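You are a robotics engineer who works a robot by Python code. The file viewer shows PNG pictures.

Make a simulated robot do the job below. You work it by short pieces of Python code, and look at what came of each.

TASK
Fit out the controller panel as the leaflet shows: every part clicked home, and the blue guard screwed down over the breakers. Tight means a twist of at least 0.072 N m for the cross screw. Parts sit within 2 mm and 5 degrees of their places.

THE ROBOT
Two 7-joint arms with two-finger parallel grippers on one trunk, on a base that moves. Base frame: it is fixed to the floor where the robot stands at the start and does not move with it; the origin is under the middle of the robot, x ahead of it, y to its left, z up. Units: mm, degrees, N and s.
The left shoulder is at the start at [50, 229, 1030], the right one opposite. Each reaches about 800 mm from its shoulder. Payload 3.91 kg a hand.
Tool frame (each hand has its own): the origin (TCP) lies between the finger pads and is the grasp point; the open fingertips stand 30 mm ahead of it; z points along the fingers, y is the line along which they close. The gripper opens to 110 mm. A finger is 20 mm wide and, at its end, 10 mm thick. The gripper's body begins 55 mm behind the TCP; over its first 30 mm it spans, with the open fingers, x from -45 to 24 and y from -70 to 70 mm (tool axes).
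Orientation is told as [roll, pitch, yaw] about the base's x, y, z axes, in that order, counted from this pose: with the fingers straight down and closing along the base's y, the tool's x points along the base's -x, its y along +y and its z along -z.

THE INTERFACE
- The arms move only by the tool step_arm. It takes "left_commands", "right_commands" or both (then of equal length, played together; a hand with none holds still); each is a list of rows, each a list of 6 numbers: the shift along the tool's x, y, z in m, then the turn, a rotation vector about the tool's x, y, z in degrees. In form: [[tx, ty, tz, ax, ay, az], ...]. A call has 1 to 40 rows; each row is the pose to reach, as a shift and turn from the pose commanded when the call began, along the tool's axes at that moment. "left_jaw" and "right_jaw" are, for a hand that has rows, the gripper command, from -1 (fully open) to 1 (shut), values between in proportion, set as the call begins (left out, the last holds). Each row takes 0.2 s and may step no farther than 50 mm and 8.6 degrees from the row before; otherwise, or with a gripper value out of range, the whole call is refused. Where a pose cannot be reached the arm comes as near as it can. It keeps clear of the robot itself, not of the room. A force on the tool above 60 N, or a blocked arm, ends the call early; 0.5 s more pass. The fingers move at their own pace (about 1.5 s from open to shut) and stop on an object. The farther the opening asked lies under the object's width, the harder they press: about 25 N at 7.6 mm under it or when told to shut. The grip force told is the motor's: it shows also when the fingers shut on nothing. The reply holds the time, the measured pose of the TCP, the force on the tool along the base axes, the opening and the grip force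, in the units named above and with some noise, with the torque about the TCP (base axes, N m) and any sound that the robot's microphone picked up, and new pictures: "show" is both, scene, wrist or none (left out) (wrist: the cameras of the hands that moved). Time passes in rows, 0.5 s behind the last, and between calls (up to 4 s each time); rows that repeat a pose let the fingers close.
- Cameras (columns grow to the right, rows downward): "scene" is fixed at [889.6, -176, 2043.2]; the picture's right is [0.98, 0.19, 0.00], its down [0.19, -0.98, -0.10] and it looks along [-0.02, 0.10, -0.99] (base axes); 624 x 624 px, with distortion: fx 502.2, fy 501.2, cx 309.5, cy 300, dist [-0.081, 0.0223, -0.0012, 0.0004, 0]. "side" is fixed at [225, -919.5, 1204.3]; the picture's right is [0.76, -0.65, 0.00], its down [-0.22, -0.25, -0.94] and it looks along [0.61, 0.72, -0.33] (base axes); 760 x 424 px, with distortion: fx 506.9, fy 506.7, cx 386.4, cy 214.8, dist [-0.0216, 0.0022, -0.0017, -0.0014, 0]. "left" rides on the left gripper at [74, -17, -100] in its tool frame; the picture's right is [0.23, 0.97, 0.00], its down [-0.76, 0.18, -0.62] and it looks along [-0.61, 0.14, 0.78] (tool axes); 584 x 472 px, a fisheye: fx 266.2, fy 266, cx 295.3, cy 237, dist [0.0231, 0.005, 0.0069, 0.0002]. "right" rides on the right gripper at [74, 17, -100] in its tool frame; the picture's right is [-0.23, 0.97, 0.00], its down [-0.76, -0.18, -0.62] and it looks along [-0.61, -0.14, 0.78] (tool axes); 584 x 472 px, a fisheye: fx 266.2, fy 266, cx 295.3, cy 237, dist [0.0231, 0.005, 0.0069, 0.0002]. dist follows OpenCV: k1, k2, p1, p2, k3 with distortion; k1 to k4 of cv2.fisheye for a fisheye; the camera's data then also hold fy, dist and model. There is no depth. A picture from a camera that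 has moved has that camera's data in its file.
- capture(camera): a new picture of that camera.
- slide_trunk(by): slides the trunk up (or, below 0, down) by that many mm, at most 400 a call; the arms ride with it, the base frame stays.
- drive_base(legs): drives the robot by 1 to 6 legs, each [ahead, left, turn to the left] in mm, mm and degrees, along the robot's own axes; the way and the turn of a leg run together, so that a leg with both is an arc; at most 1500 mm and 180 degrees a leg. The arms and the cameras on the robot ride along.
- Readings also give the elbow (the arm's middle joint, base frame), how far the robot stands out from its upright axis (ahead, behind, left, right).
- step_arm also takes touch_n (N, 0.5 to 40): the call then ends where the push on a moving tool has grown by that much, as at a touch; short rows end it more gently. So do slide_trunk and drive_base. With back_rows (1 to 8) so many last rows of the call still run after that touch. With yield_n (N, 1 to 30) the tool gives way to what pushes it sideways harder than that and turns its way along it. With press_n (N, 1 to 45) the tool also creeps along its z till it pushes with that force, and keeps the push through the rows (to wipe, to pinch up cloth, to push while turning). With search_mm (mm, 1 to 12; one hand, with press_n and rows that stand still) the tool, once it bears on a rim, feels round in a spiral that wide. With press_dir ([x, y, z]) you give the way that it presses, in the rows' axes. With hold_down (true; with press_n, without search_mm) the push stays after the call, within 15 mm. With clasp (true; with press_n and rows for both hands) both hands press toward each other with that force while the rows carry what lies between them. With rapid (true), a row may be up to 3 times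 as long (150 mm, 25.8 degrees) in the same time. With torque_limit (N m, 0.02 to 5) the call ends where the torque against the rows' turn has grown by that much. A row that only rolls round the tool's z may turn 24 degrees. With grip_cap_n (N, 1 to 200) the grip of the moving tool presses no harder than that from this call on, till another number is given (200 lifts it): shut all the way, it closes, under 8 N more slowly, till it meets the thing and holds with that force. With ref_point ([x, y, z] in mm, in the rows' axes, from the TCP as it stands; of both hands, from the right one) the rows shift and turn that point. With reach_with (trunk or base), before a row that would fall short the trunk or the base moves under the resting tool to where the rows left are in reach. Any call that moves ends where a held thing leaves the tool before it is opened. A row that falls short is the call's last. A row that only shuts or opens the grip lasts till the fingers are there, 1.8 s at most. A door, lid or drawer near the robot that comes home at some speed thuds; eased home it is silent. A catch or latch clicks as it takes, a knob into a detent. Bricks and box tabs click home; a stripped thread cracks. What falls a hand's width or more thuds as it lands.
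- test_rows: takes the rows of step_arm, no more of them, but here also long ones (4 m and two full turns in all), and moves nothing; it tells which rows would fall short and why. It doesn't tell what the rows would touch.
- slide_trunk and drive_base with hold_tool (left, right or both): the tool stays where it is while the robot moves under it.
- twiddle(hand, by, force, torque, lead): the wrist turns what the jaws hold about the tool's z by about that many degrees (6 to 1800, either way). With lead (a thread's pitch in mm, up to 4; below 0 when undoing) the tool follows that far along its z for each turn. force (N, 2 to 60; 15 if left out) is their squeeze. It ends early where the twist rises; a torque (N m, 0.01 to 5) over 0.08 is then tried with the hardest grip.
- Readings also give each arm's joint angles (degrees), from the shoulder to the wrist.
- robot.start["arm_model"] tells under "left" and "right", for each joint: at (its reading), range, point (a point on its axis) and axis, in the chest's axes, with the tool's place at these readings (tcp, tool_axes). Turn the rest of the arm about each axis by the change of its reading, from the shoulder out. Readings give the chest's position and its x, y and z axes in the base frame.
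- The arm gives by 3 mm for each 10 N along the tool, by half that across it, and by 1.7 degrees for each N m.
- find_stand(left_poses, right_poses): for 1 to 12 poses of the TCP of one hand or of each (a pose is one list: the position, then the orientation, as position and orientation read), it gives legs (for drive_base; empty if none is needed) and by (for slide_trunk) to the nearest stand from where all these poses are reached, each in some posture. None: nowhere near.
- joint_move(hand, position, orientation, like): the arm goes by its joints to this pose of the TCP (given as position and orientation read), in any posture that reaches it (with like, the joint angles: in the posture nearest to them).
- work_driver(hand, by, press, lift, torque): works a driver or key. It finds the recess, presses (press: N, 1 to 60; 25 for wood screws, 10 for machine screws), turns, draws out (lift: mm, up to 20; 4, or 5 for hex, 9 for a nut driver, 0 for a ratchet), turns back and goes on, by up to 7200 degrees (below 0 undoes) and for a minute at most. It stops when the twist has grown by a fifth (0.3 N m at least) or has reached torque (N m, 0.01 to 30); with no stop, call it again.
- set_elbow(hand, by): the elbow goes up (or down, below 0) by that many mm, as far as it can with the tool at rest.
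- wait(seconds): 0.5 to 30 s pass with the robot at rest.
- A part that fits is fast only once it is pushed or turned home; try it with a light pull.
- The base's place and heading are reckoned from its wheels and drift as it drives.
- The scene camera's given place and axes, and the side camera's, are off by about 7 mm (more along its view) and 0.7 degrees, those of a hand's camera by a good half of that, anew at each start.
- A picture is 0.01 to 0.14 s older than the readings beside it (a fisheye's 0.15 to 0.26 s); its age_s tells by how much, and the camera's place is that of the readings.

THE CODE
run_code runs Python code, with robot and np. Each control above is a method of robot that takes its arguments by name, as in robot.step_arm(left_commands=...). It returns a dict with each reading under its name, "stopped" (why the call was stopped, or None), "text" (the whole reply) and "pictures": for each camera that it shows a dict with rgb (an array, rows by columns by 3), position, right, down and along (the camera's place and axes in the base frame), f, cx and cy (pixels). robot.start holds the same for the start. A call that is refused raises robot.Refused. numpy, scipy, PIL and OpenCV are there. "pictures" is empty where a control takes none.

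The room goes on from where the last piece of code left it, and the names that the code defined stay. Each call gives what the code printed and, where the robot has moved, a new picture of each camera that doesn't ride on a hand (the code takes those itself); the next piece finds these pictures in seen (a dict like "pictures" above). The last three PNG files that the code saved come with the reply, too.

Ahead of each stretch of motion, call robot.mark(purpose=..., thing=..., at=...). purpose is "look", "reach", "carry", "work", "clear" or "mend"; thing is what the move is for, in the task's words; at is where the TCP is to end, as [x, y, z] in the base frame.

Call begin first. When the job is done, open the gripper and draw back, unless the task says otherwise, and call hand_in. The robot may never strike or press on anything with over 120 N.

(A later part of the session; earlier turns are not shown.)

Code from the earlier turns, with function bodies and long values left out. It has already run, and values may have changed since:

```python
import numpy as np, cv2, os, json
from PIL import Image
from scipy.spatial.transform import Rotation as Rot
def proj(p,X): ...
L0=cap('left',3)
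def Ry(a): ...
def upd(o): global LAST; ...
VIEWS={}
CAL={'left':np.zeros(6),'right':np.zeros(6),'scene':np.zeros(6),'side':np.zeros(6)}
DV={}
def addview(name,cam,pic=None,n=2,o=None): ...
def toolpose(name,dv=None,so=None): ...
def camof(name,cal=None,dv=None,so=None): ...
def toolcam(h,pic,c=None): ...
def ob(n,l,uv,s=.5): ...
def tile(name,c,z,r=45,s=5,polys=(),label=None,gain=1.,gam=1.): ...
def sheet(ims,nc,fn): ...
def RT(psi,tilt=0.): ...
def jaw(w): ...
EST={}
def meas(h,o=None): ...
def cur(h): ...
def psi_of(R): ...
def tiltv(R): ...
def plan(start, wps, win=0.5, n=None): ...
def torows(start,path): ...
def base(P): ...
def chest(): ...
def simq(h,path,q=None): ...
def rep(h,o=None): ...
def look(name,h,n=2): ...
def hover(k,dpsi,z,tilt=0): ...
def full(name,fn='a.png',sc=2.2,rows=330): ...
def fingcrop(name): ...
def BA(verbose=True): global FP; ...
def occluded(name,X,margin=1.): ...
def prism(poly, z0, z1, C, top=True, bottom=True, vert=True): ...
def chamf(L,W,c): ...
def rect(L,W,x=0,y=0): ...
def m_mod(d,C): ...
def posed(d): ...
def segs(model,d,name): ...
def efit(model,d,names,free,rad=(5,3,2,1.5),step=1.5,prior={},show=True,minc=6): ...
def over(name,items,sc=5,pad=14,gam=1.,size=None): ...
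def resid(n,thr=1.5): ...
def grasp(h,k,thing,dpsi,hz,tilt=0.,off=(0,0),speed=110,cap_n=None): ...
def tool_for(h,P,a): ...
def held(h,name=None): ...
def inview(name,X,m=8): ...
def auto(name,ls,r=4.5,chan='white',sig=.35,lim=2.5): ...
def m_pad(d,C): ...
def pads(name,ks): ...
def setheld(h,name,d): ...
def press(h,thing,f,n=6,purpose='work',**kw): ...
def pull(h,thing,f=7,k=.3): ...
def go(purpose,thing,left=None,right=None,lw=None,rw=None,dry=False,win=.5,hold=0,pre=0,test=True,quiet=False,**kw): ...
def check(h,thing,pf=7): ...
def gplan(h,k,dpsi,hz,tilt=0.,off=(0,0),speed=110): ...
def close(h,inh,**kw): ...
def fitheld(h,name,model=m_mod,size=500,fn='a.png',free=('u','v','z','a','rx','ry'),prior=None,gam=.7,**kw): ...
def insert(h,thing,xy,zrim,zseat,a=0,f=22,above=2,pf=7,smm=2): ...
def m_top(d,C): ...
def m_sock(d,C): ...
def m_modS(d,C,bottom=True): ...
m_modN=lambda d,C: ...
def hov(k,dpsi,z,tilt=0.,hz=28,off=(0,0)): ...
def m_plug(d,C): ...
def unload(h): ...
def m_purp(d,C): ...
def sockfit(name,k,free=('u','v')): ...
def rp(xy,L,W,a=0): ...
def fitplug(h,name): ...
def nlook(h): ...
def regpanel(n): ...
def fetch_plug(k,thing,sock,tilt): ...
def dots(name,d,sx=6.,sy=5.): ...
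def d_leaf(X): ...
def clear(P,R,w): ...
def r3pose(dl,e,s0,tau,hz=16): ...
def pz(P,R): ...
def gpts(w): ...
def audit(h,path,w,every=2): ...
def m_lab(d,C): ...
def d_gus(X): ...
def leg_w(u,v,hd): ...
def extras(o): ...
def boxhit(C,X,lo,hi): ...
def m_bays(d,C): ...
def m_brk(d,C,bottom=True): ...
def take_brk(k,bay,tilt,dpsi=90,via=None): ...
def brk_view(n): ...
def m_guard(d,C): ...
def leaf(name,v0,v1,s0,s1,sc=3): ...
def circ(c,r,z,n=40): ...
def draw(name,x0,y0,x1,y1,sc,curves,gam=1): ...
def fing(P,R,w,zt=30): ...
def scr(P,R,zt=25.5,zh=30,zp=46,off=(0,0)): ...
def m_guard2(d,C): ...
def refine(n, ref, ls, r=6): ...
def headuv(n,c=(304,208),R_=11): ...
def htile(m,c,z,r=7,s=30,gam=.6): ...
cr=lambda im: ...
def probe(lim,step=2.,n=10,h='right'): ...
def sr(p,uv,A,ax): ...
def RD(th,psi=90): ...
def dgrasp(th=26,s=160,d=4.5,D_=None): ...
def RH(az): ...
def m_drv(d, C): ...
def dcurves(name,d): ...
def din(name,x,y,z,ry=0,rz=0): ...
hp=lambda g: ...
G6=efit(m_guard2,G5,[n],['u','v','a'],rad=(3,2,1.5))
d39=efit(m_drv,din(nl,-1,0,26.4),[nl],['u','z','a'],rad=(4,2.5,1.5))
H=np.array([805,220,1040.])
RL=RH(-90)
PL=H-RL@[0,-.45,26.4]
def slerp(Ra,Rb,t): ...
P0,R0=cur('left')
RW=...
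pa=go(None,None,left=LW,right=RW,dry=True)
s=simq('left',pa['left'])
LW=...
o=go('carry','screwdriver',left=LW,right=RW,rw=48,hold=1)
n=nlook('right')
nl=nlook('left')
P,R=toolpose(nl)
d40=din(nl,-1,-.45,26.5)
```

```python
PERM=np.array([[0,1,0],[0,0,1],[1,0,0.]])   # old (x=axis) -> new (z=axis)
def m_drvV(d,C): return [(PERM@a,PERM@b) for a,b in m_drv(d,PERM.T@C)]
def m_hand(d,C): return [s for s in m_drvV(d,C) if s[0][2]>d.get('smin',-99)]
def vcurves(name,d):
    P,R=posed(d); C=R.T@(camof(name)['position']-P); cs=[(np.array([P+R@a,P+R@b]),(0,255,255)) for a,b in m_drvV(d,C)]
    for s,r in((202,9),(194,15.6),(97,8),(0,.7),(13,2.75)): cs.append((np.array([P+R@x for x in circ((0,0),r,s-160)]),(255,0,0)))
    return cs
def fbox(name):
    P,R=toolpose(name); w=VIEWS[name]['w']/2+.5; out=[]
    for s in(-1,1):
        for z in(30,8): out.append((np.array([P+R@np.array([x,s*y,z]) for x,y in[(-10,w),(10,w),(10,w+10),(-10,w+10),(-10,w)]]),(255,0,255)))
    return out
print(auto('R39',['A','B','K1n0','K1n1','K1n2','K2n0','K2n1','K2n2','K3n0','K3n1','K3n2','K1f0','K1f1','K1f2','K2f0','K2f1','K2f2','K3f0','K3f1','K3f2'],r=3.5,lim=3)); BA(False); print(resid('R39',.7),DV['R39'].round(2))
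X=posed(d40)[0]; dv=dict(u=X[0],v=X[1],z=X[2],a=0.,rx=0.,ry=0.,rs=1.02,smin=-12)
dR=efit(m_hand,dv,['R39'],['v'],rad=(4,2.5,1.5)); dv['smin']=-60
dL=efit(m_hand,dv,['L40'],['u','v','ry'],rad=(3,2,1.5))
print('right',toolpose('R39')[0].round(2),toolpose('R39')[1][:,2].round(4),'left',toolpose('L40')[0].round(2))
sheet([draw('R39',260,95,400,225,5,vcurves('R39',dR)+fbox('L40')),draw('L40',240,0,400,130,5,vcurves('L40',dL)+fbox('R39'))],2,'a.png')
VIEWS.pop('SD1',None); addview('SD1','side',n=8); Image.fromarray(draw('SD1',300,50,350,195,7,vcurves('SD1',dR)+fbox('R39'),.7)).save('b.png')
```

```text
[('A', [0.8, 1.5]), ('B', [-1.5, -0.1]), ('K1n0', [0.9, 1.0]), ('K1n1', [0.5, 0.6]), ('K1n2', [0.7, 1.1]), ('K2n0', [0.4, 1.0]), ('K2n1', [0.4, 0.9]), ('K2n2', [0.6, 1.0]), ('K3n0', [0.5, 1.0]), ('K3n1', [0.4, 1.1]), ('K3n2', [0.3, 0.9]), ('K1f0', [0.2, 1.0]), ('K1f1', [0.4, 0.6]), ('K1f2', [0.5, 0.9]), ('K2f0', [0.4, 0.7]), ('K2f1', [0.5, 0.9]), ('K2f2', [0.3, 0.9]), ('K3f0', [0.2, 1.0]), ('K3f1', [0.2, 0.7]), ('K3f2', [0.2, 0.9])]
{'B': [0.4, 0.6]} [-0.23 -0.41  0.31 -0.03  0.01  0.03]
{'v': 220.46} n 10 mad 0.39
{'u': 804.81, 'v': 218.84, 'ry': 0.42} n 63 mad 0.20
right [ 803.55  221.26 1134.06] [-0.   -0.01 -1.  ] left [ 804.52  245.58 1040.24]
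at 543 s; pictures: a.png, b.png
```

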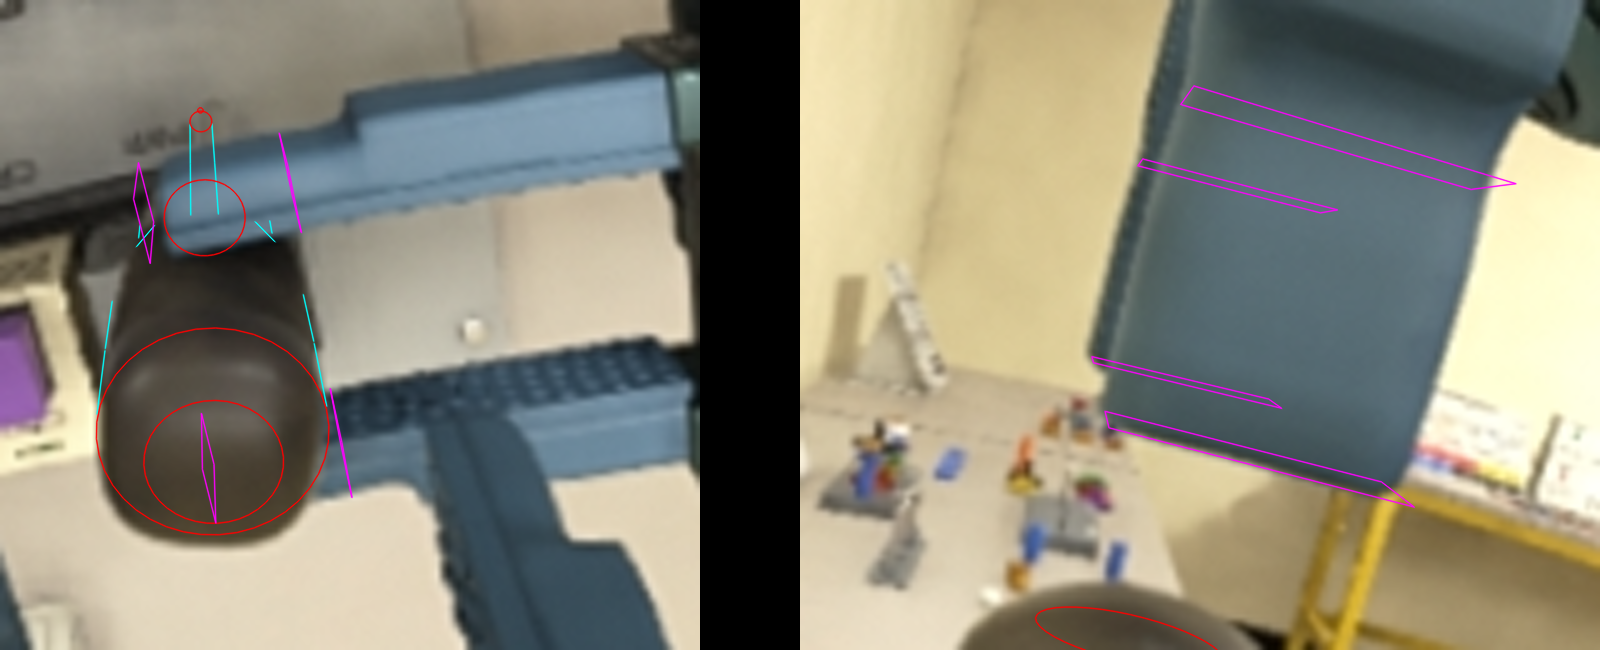

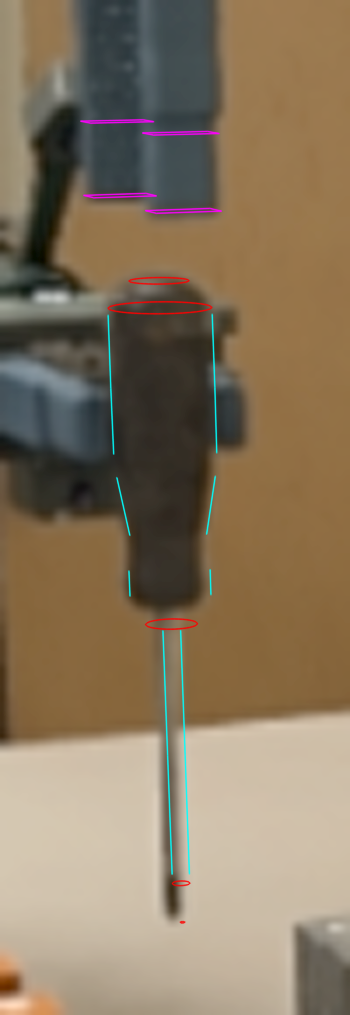

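```python
RG=Ry(.5)@RT(0,0); print(RG[:,2].round(4)); PG=np.array([805.0,220.6,1058.5])
o=go('reach','screwdriver',right=[(PG+[.4,0,50],RG,50),(PG,RG,50)],win=.4,hold=1)
n=nlook('right'); nl=nlook('left'); full(n,'a.png'); full(nl,'b.png')
```

```text
[-0.01  0.   -1.  ]
t545.2 right P [ 806.19  221.22 1057.6 ] psi 0.1 z [-0.1  0.3] dCMD [ 1.19  0.62 -0.9 ] F [ 0.3  -0.75  0.6 ] M [0.01 0.01 0.  ] w 48.2 g 0.1 q [113, -9, -85, 77, 112, -96, 76]
R40 dis [ 1.86 -0.6  -1.55 -0.04 -0.27 -0.24]
L41 dis [-0.45 -1.05  0.47  0.04 -0.08  0.22]
at 545 s; pictures: scene, side, a.png, b.png
```

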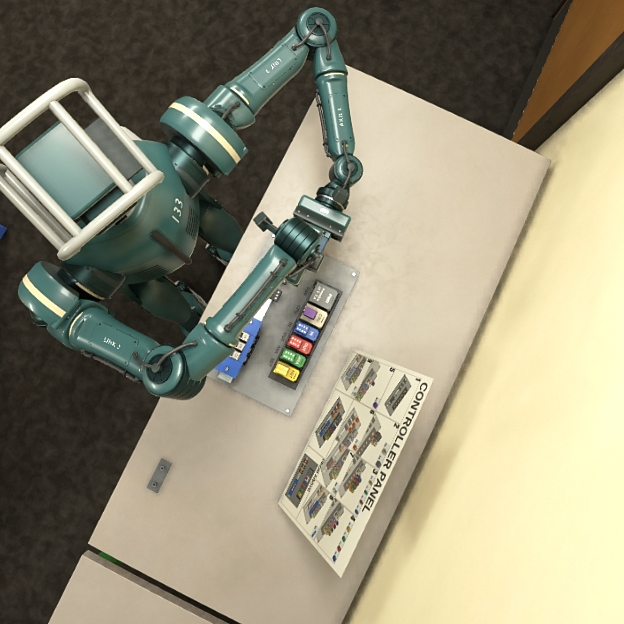

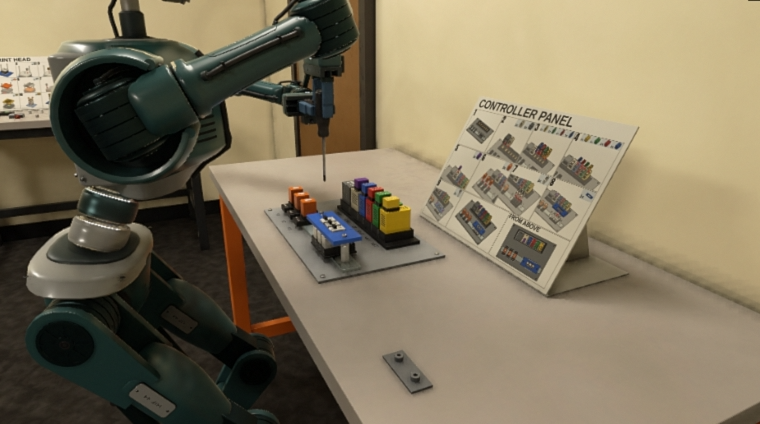

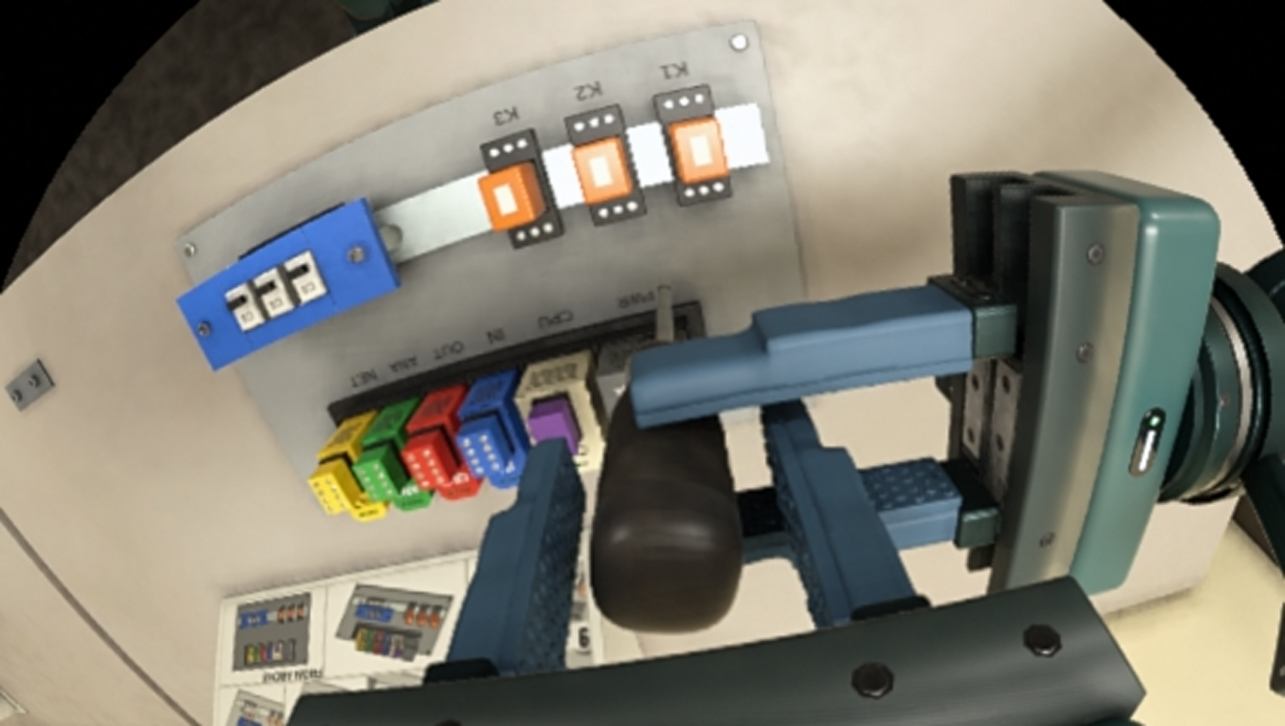

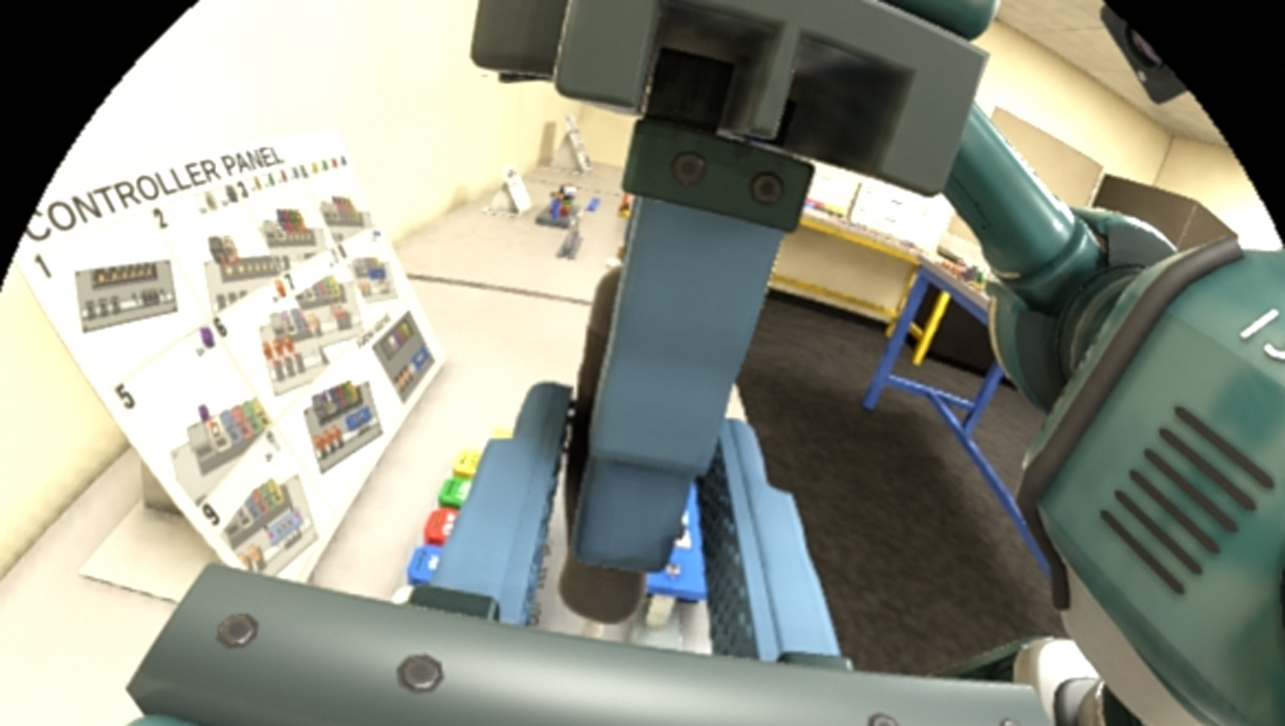

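```python
KL=['A','K1n0','K1n1','K1n2','K2n0','K2n1','K2n2','K3n0','K3n1','K3n2','K1f0','K1f1','K1f2','K2f0','K2f1','K2f2','K3f0','K3f1','K3f2']
auto('R40',KL,r=3.5,lim=3.5); BA(False); print(resid('R40',.7),DV['R40'].round(2))
P,R=toolpose('R40'); print(P.round(2),R[:,2].round(4))
dv=dict(dR); dv.update(smin=-12,ry=.5)
dq=efit(m_hand,dv,['R40'],['u','v','rx'],rad=(4,2.5,1.5)); dq=efit(m_hand,dv,['R40'],['v'],rad=(4,2.5,1.5))
print('handle in tool',(R.T@(posed(dq)[0]-P)).round(2))
pt=toolcam('right',L0,CAL['right']) if False else None
sheet([draw('R40',280,115,325,165,12,[],.8),draw('L41',240,150,350,290,4.3,fbox('R40'))],2,'a.png')
Image.fromarray(draw('R40',250,115,360,300,4.5,vcurves('R40',dq))).save('b.png')
```

```text
{} [-0.2  -0.27  0.03 -0.02  0.01  0.01]
[ 805.01  220.61 1058.4 ] [-0.  0. -1.]
{'u': 804.64, 'v': 219.82, 'rx': 1.15} n 30 mad 0.24
{'v': 219.49} n 29 mad 0.27
handle in tool [ 0.01 -1.2  19.19]
at 545 s; pictures: a.png, b.png
```

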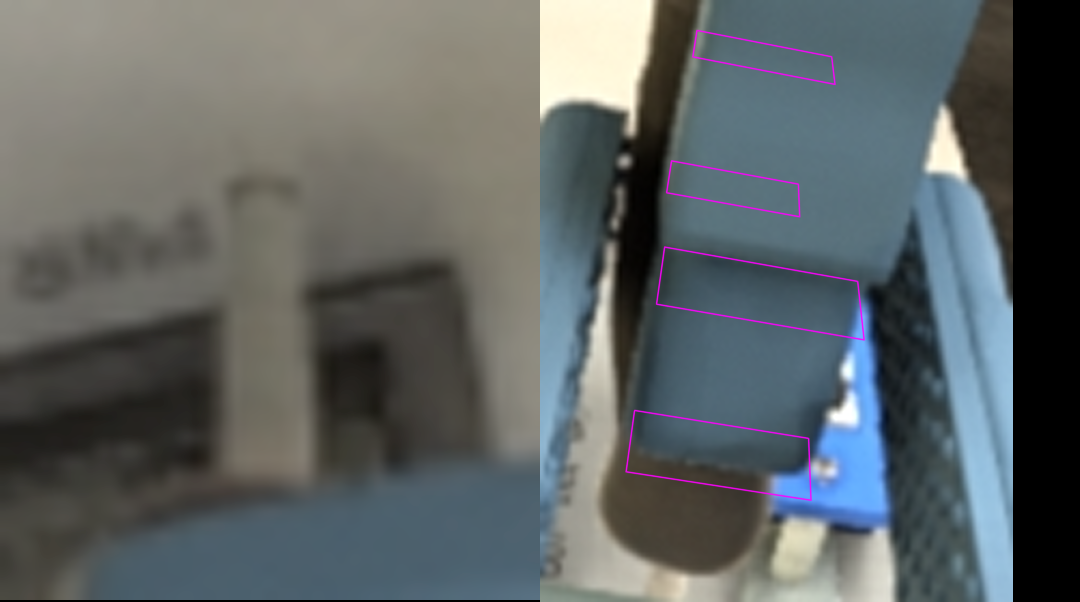

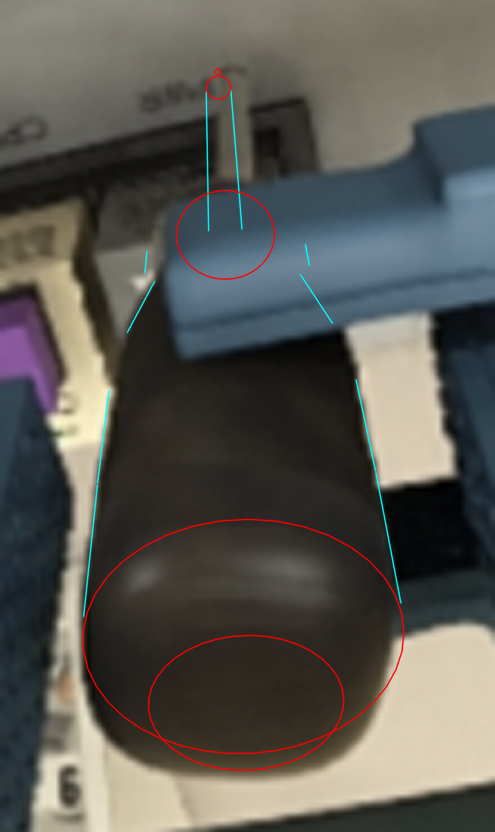

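```python
P,R=cur('right')
o=go('reach','screwdriver',right=[(P+[-.7,-.9,0],R,50)],rw=0,win=.1,hold=1,test=False); rep('left',o)
wd=o['right_grip_width']
if 28<wd<40 and o['right_gripper_force']>18:
    Pl,Rl=cur('left')
    o=go('clear','screwdriver',left=[(Pl,Rl,50)],lw=52,win=.1,hold=1,test=False); rep('right',o)
n=nlook('right'); nl=nlook('left'); auto(n,KL,r=3.5,lim=3.5); BA(False); HO=(toolpose(n),meas('right'),meas('left'))
P,R=toolpose(n); print(P.round(2),R[:,2].round(4))
dq=efit(m_hand,dv,[n],['u','v','rx'],rad=(4,2.5,1.5)); print('handle in tool',(R.T@(posed(dq)[0]-P)).round(2))
def tline(n):
    P,R=toolpose(n); return [(np.array([P+R@x for x in circ((0,0),2.75,z)]),(255,0,0)) for z in(165,100)]+[(np.array([P+R@x for x in circ((0,0),.6,178)]),(0,255,0))]
sheet([draw(n,280,115,325,165,12,[],.8),draw(n,280,115,325,165,12,tline(n),.8)],2,'a.png'); full(n,'b.png')
```

```text
t545.9 right P [ 804.97  218.18 1059.1 ] psi 0.1 z [-0.2  0.3] dCMD [ 0.66 -1.52  0.7 ] F [-0.51 -0.03 -0.3 ] M [-0.01  0.01 -0.01] w 30.3 g 25.1 q [113, -9, -85, 77, 112, -96, 76]
t545.9 left P [ 804.05  246.09 1040.6 ] psi 89.7 z [ -0.28 -57.3 ] dCMD [-0.5  -0.31  0.6 ] F [-0.15  0.17 -0.3 ] M [ 0.01 -0.03  0.04] w 33.5 g 22.4 q [63, 88, -73, 131, 3, 36, -103]
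t546.9 left P [ 803.96  246.06 1040.6 ] psi 89.6 z [ -0.38 -57.29] dCMD [-0.36  0.39  0.33] F [ 0.32 -0.02 -1.1 ] M [0.01 0.01 0.06] w 52.2 g 0.1 q [63, 88, -73, 131, 3, 36, -103]
t546.9 right P [ 804.9   218.06 1058.8 ] psi 0.1 z [-0.2  0.2] dCMD [ 0.59 -1.65  0.4 ] F [0.21 0.78 0.1 ] M [-0.05  0.02  0.01] w 30.2 g 25.1 q [113, -9, -85, 77, 112, -96, 76]
R41 dis [-0.32  1.23  1.78  0.08 -0.11 -0.14]
L42 dis [-0.54 -1.1   0.38 -0.11 -0.07  0.24]
[ 804.69  219.37 1057.96] [-0.  0. -1.]
{'u': 769.2, 'v': 232.7, 'rx': 2.88} n 13 mad 0.20
handle in tool [35.4  13.26 18.99]
at 547 s; pictures: scene, side, a.png, b.png
```

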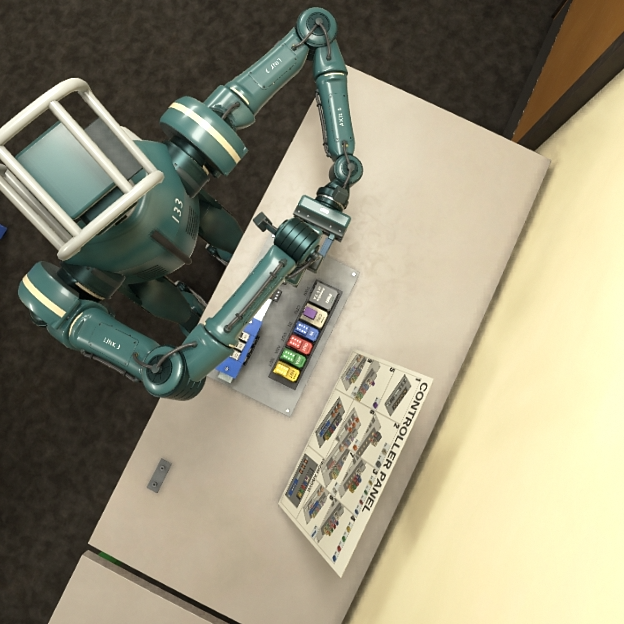

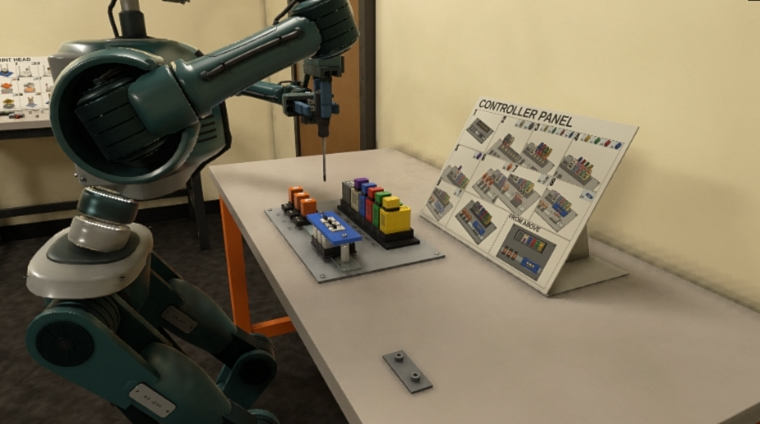

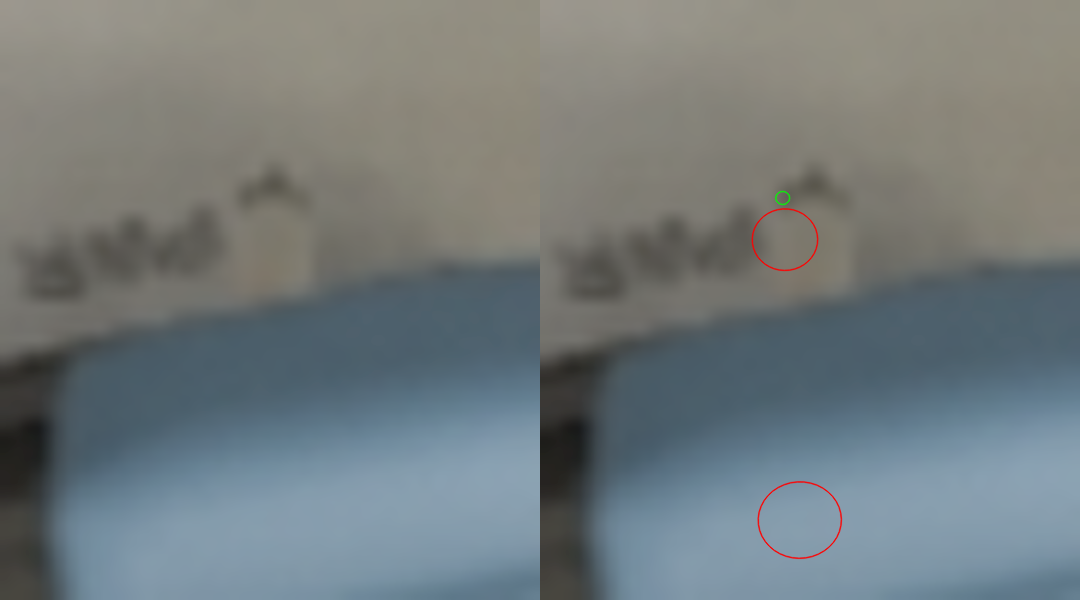

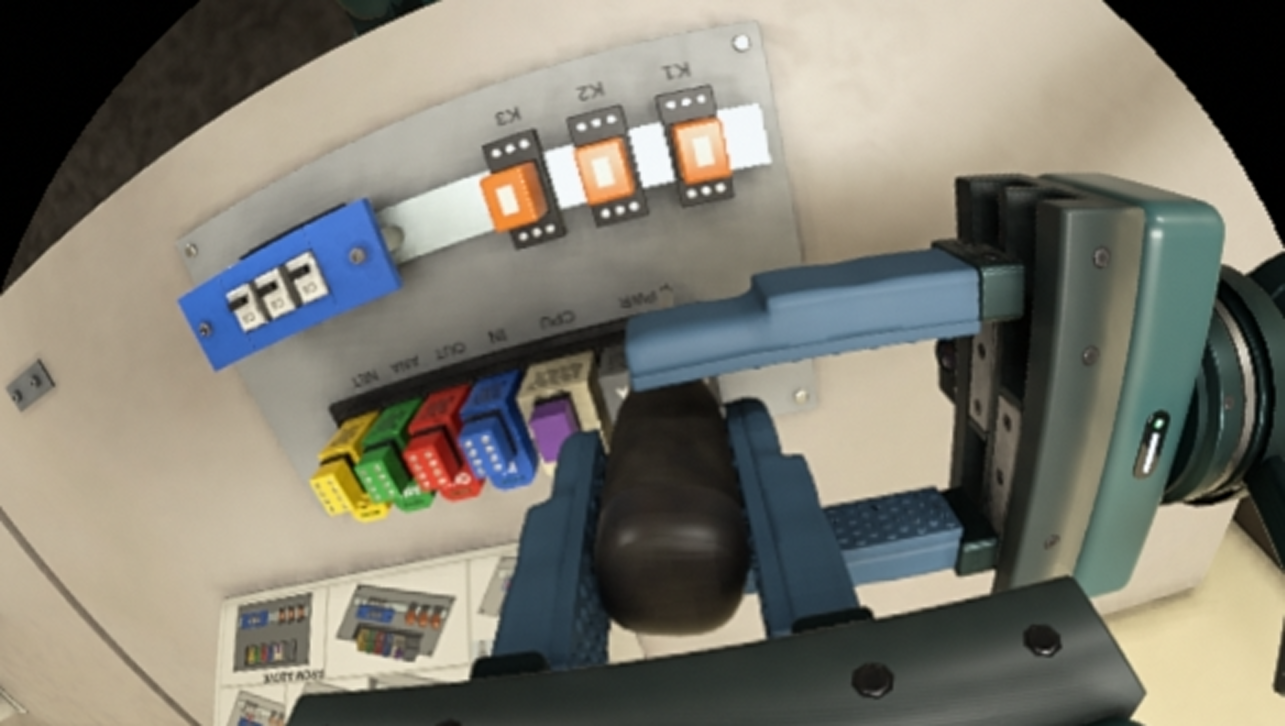

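```python
TIP=np.array([1.5,2.9,178.]); HD1=np.array([744.35,71.45,864.]); RW_=RT(80,0)
P,R=cur('right'); T=HD1+[0,0,7]-RW_@TIP; print(T.round(1))
o=go('carry','screwdriver',right=[(P+[0,-35,2],R,80),(T+[8,25,14],RT(65,0),120),(T+[0,0,8],RW_,60),(T,RW_,25)],hold=1)
n=nlook('right'); nl=nlook('left'); full(n,'a.png')
uvr=proj(camof(n),HD1)[0]; uvl=proj(camof(nl),HD1)[0]; print(uvr,uvl)
P,R=toolpose(n); tipw=P+R@TIP
cs=[(circ(HD1,4.3,HD1[2]),(0,255,255)),(circ(tipw,.6,tipw[2]),(0,255,0)),(circ(tipw,2.75,tipw[2]+13),(255,0,0))]
bx=lambda uv,r:(int(uv[0])-r,int(uv[1])-r,int(uv[0])+r,int(uv[1])+r)
sheet([draw(n,*bx(uvr,16),14,[],.8),draw(n,*bx(uvr,16),14,cs,.8),draw(nl,*bx(uvl,16),14,[],.8),draw(nl,*bx(uvl,16),14,cs,.8)],2,'b.png')
```

```text
[ 747.5   72.4 1049. ]
t550.7 right P [ 748.16   72.12 1048.6 ] psi 79.9 z [-0.23 -0.16] dCMD [ 0.7 -0.3 -0.4] F [-0.14 -0.24 -1.  ] M [-0.01  0.04 -0.02] w 30.1 g 25.1 q [106, 19, -77, 110, 111, -101, 3]
R42 dis [ 0.26  0.05  0.29 -0.01  0.02 -0.19]
L43 dis [-0.54 -1.04  0.5  -0.02 -0.01  0.05]
[302.19 128.23] [306.39 259.4 ]
at 551 s; pictures: scene, side, a.png, b.png
```

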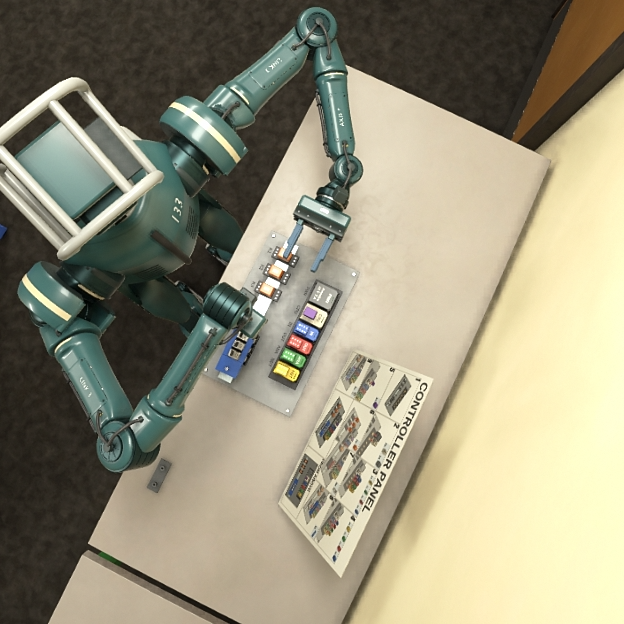

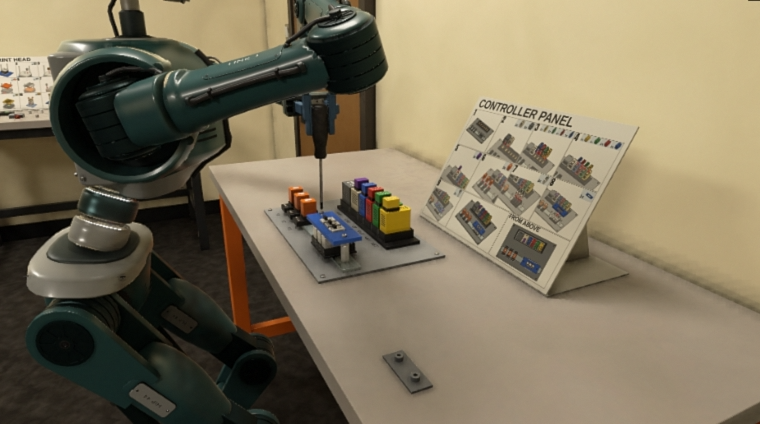

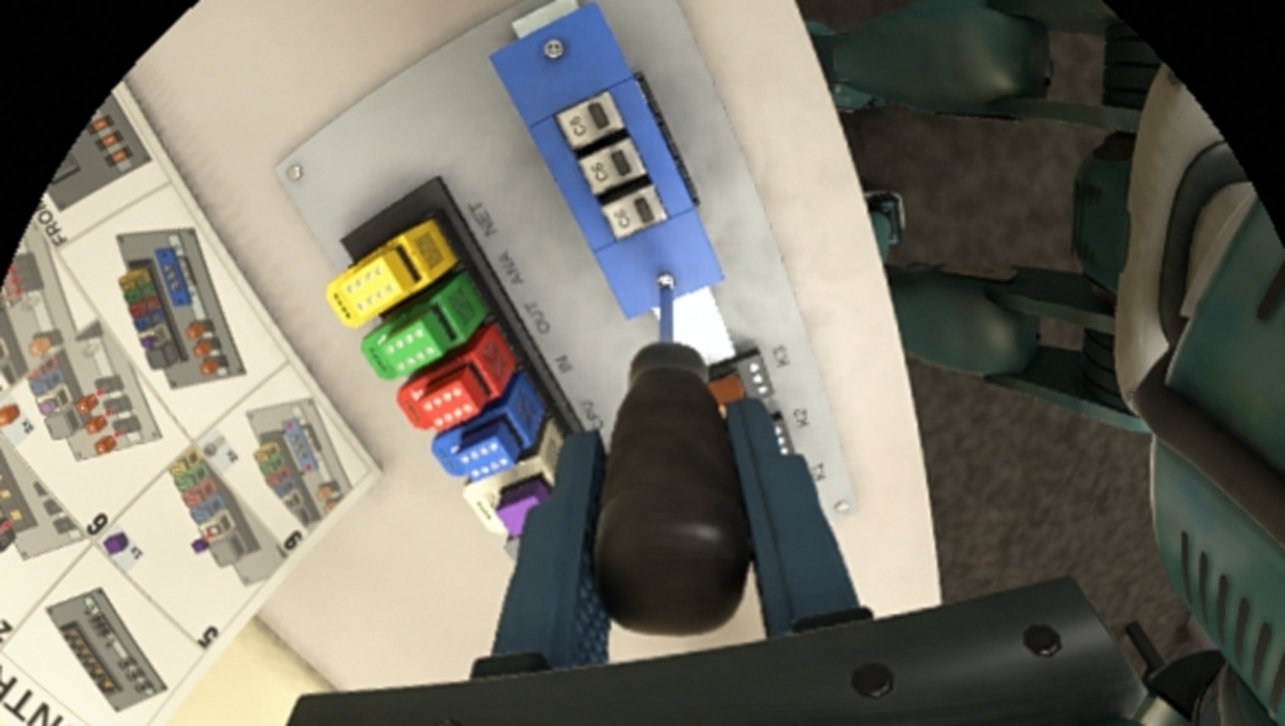

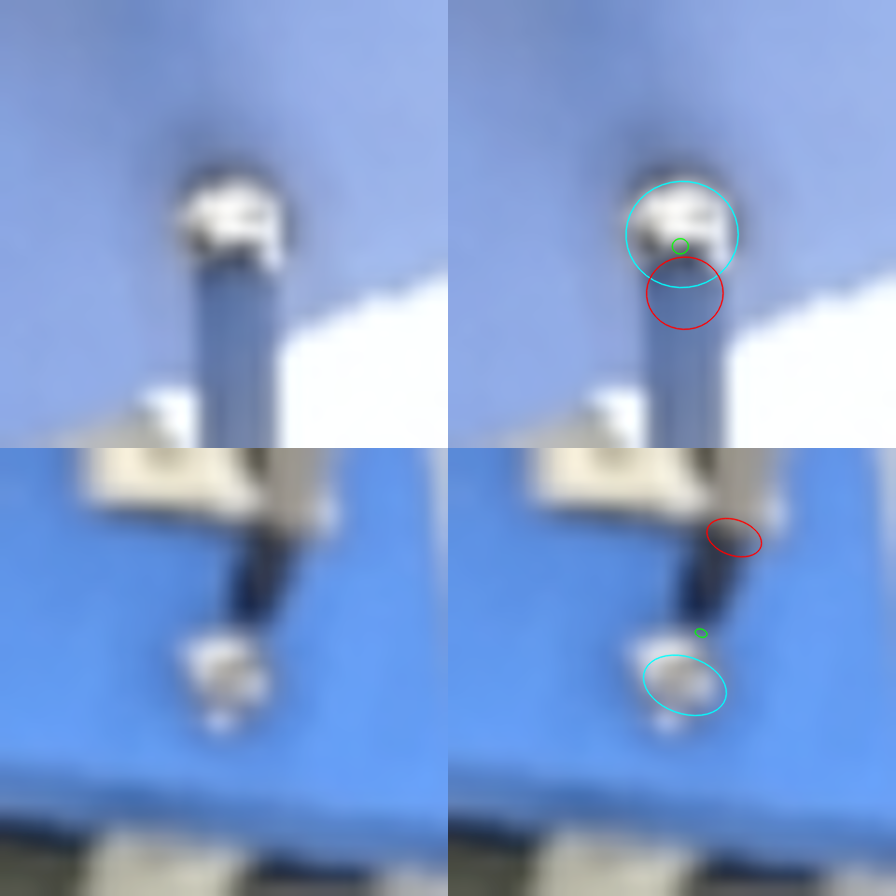

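```python
P,R=cur('right')
robot.mark(purpose='work',thing='cross screw',at=base(P-[0,0,10]))
o=upd(robot.work_driver(hand='right',by=1800,press=10,lift=4,torque=.12)); EST['right']=None; rep('right',o); extras(o)
print([l for l in o['text'].split('\n') if not l.startswith(('left','chest','robot','stands','trunk'))])
n=nlook('right'); nl=nlook('left'); full(n,'a.png')
uvr=proj(camof(n),HD1)[0]; P,R=toolpose(n); tipw=P+R@TIP; print(tipw.round(1))
cs=[(circ(HD1,4.3,HD1[2]),(0,255,255)),(circ(tipw,.6,tipw[2]),(0,255,0)),(circ(tipw,2.75,tipw[2]+13),(255,0,0))]
sheet([draw(n,*bx(uvr,16),14,[],.8),draw(n,*bx(uvr,16),14,cs,.8),draw(nl,*bx(uvl,16),14,[],.8),draw(nl,*bx(uvl,16),14,cs,.8)],2,'b.png')
```

```text
t605.6 right P [ 743.24   70.4  1045.4 ] psi -54.4 z [-0.51 -0.49] dCMD [-4.23 -2.03 -3.6 ] F [1.37 0.68 0.6 ] M [ 0.   -0.01  0.  ] w 29.9 g 24.7 q [131, 19, -103, 111, 127, -80, 126]
  >> {'turned': 384.0}
['clock: 605.6', 'right_position: [738.4, -120.4, 1045.4]', 'right_orientation: [-0.7, -0.1, -69.3]', 'right_wrist_force: [1.5, 0.3, 0.6]', 'right_torque: [0.0, -0.01, 0.0]', 'right_grip_width: 29.9', 'right_gripper_force: 24.7', 'right_joint angles: [130.9, 19.0, -103.2, 111.4, 127.2, -79.5, 126.3]', 'right_elbow: [565.7, -358.3, 1280.1]', 'stops so far: 1', 'turned: 384.0']
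R43 dis [ 1.53  0.8  -1.41  0.07 -0.02 -0.2 ]
L44 dis [-0.45 -1.04  0.41 -0.02 -0.04  0.13]
[743.1  72.7 868.1]
at 606 s; pictures: scene, side, a.png, b.png
```

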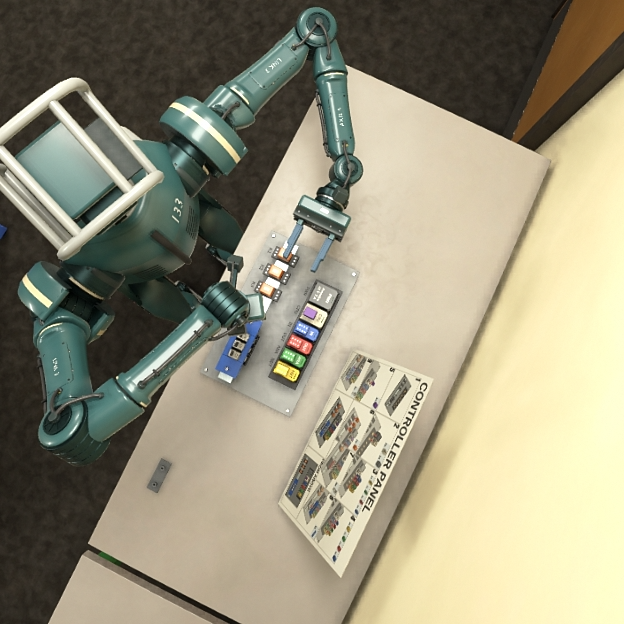

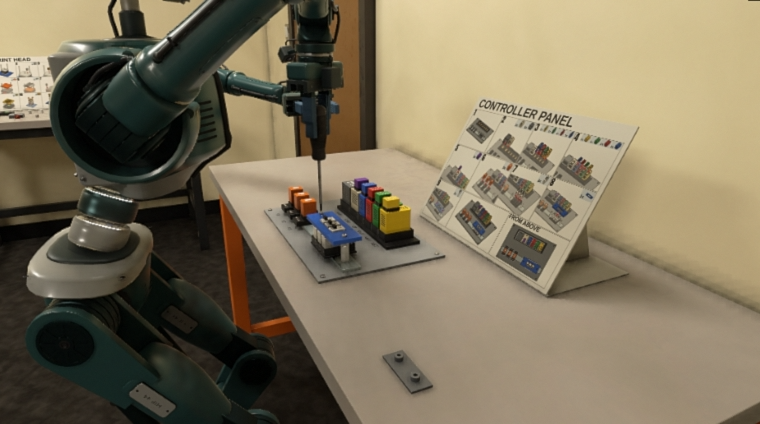

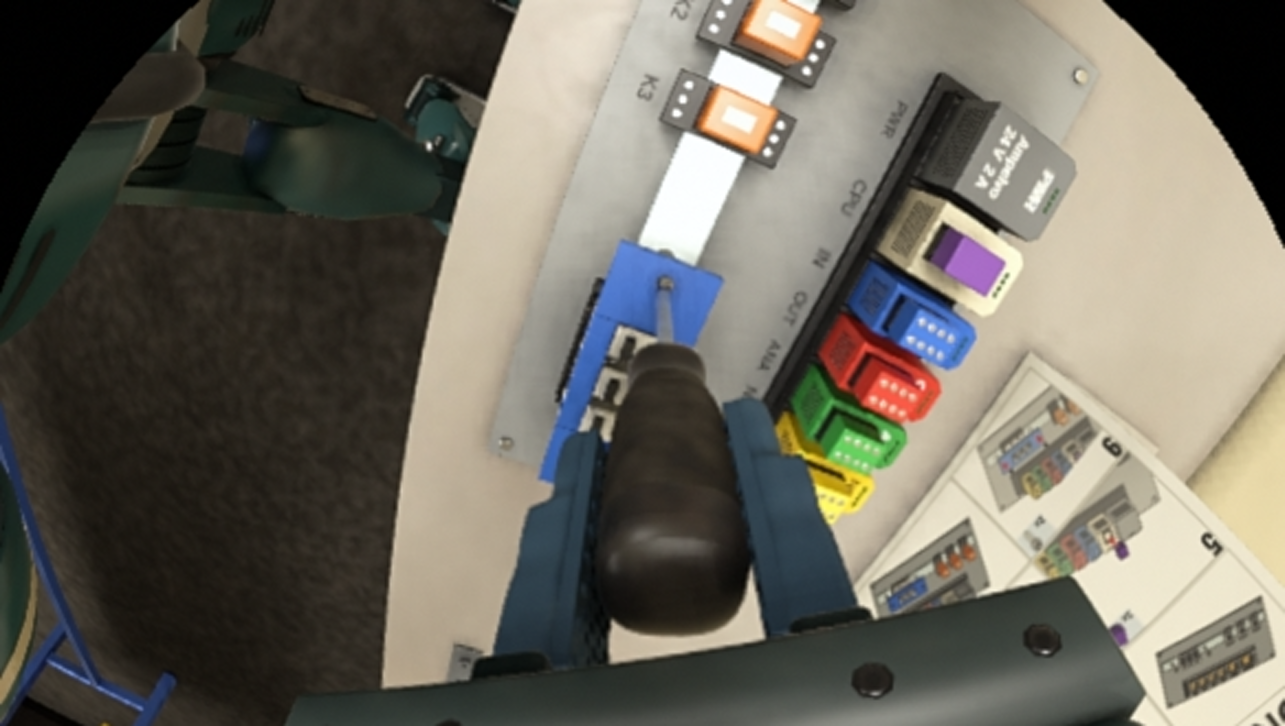

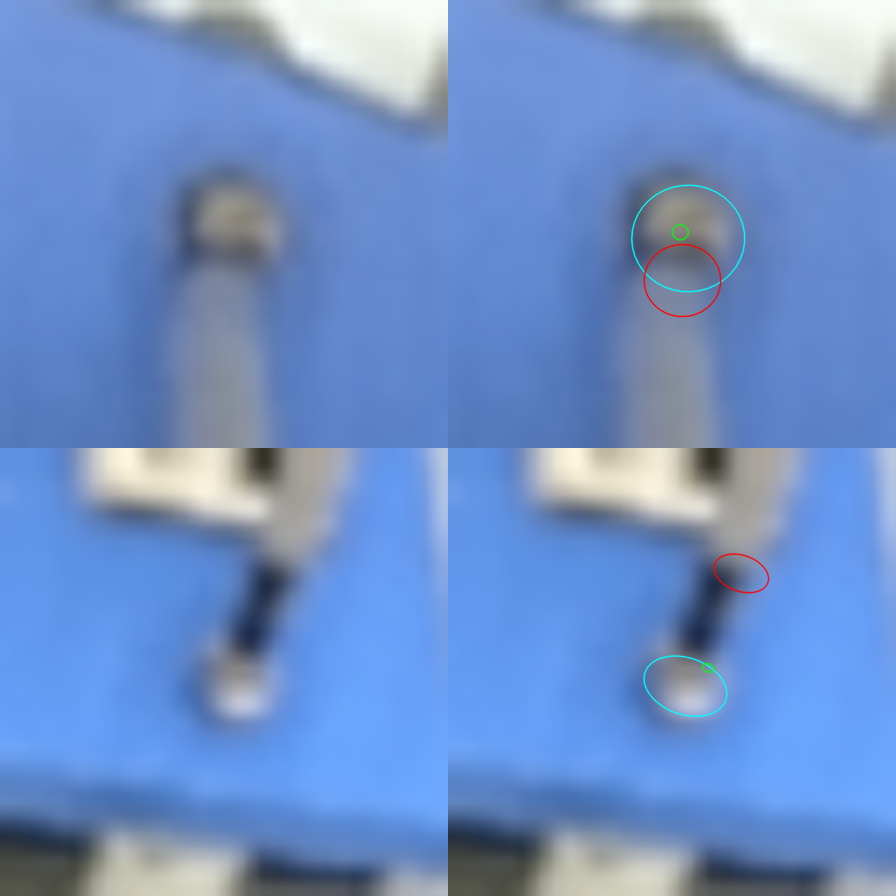

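```python
def drive(by=1800,torque=.12,press=10,HD=HD1):
    global n,nl
    P,R=cur('right')
    robot.mark(purpose='work',thing='cross screw',at=base(P-[0,0,6]))
    o=upd(robot.work_driver(hand='right',by=by,press=press,lift=4,torque=torque)); EST['right']=None; rep('right',o); extras(o)
    print([l for l in o['text'].split('\n') if not l.startswith(('left','chest','robot','stands','trunk','right_'))])
    n=nlook('right'); nl=nlook('left'); full(n,'a.png')
    uvr=proj(camof(n),HD)[0]; uvl=proj(camof(nl),HD)[0]; P,R=toolpose(n); tipw=P+R@TIP; print('tip',tipw.round(1))
    cs=[(circ(HD,4.3,HD[2]),(0,255,255)),(circ(tipw,.6,tipw[2]),(0,255,0)),(circ(tipw,2.75,tipw[2]+13),(255,0,0))]
    sheet([draw(n,*bx(uvr,16),14,[],.8),draw(n,*bx(uvr,16),14,cs,.8),draw(nl,*bx(uvl,16),14,[],.8),draw(nl,*bx(uvl,16),14,cs,.8)],2,'b.png'); return o
o=drive()
```

```text
t637.7 right P [ 745.24   72.59 1038.1 ] psi -20.8 z [-0.46 -0.36] dCMD [ -2.22   0.16 -10.9 ] F [0.01 0.73 0.1 ] M [-0.01 -0.03 -0.02] w 29.3 g 25.5 q [120, 20, -93, 112, 119, -87, 98]
  >> {'stopped': 'the twist has grown', 'turned': 689.0}
['clock: 637.7', 'stops so far: 1', 'turned: 689.0', 'stopped: the twist has grown']
R44 dis [ 0.54  0.17 -0.73 -0.05 -0.12 -0.35]
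L45 dis [-0.54 -0.99  0.41 -0.01 -0.04  0.15]
tip [743.   74.9 860.5]
at 638 s; pictures: scene, side, a.png, b.png
```

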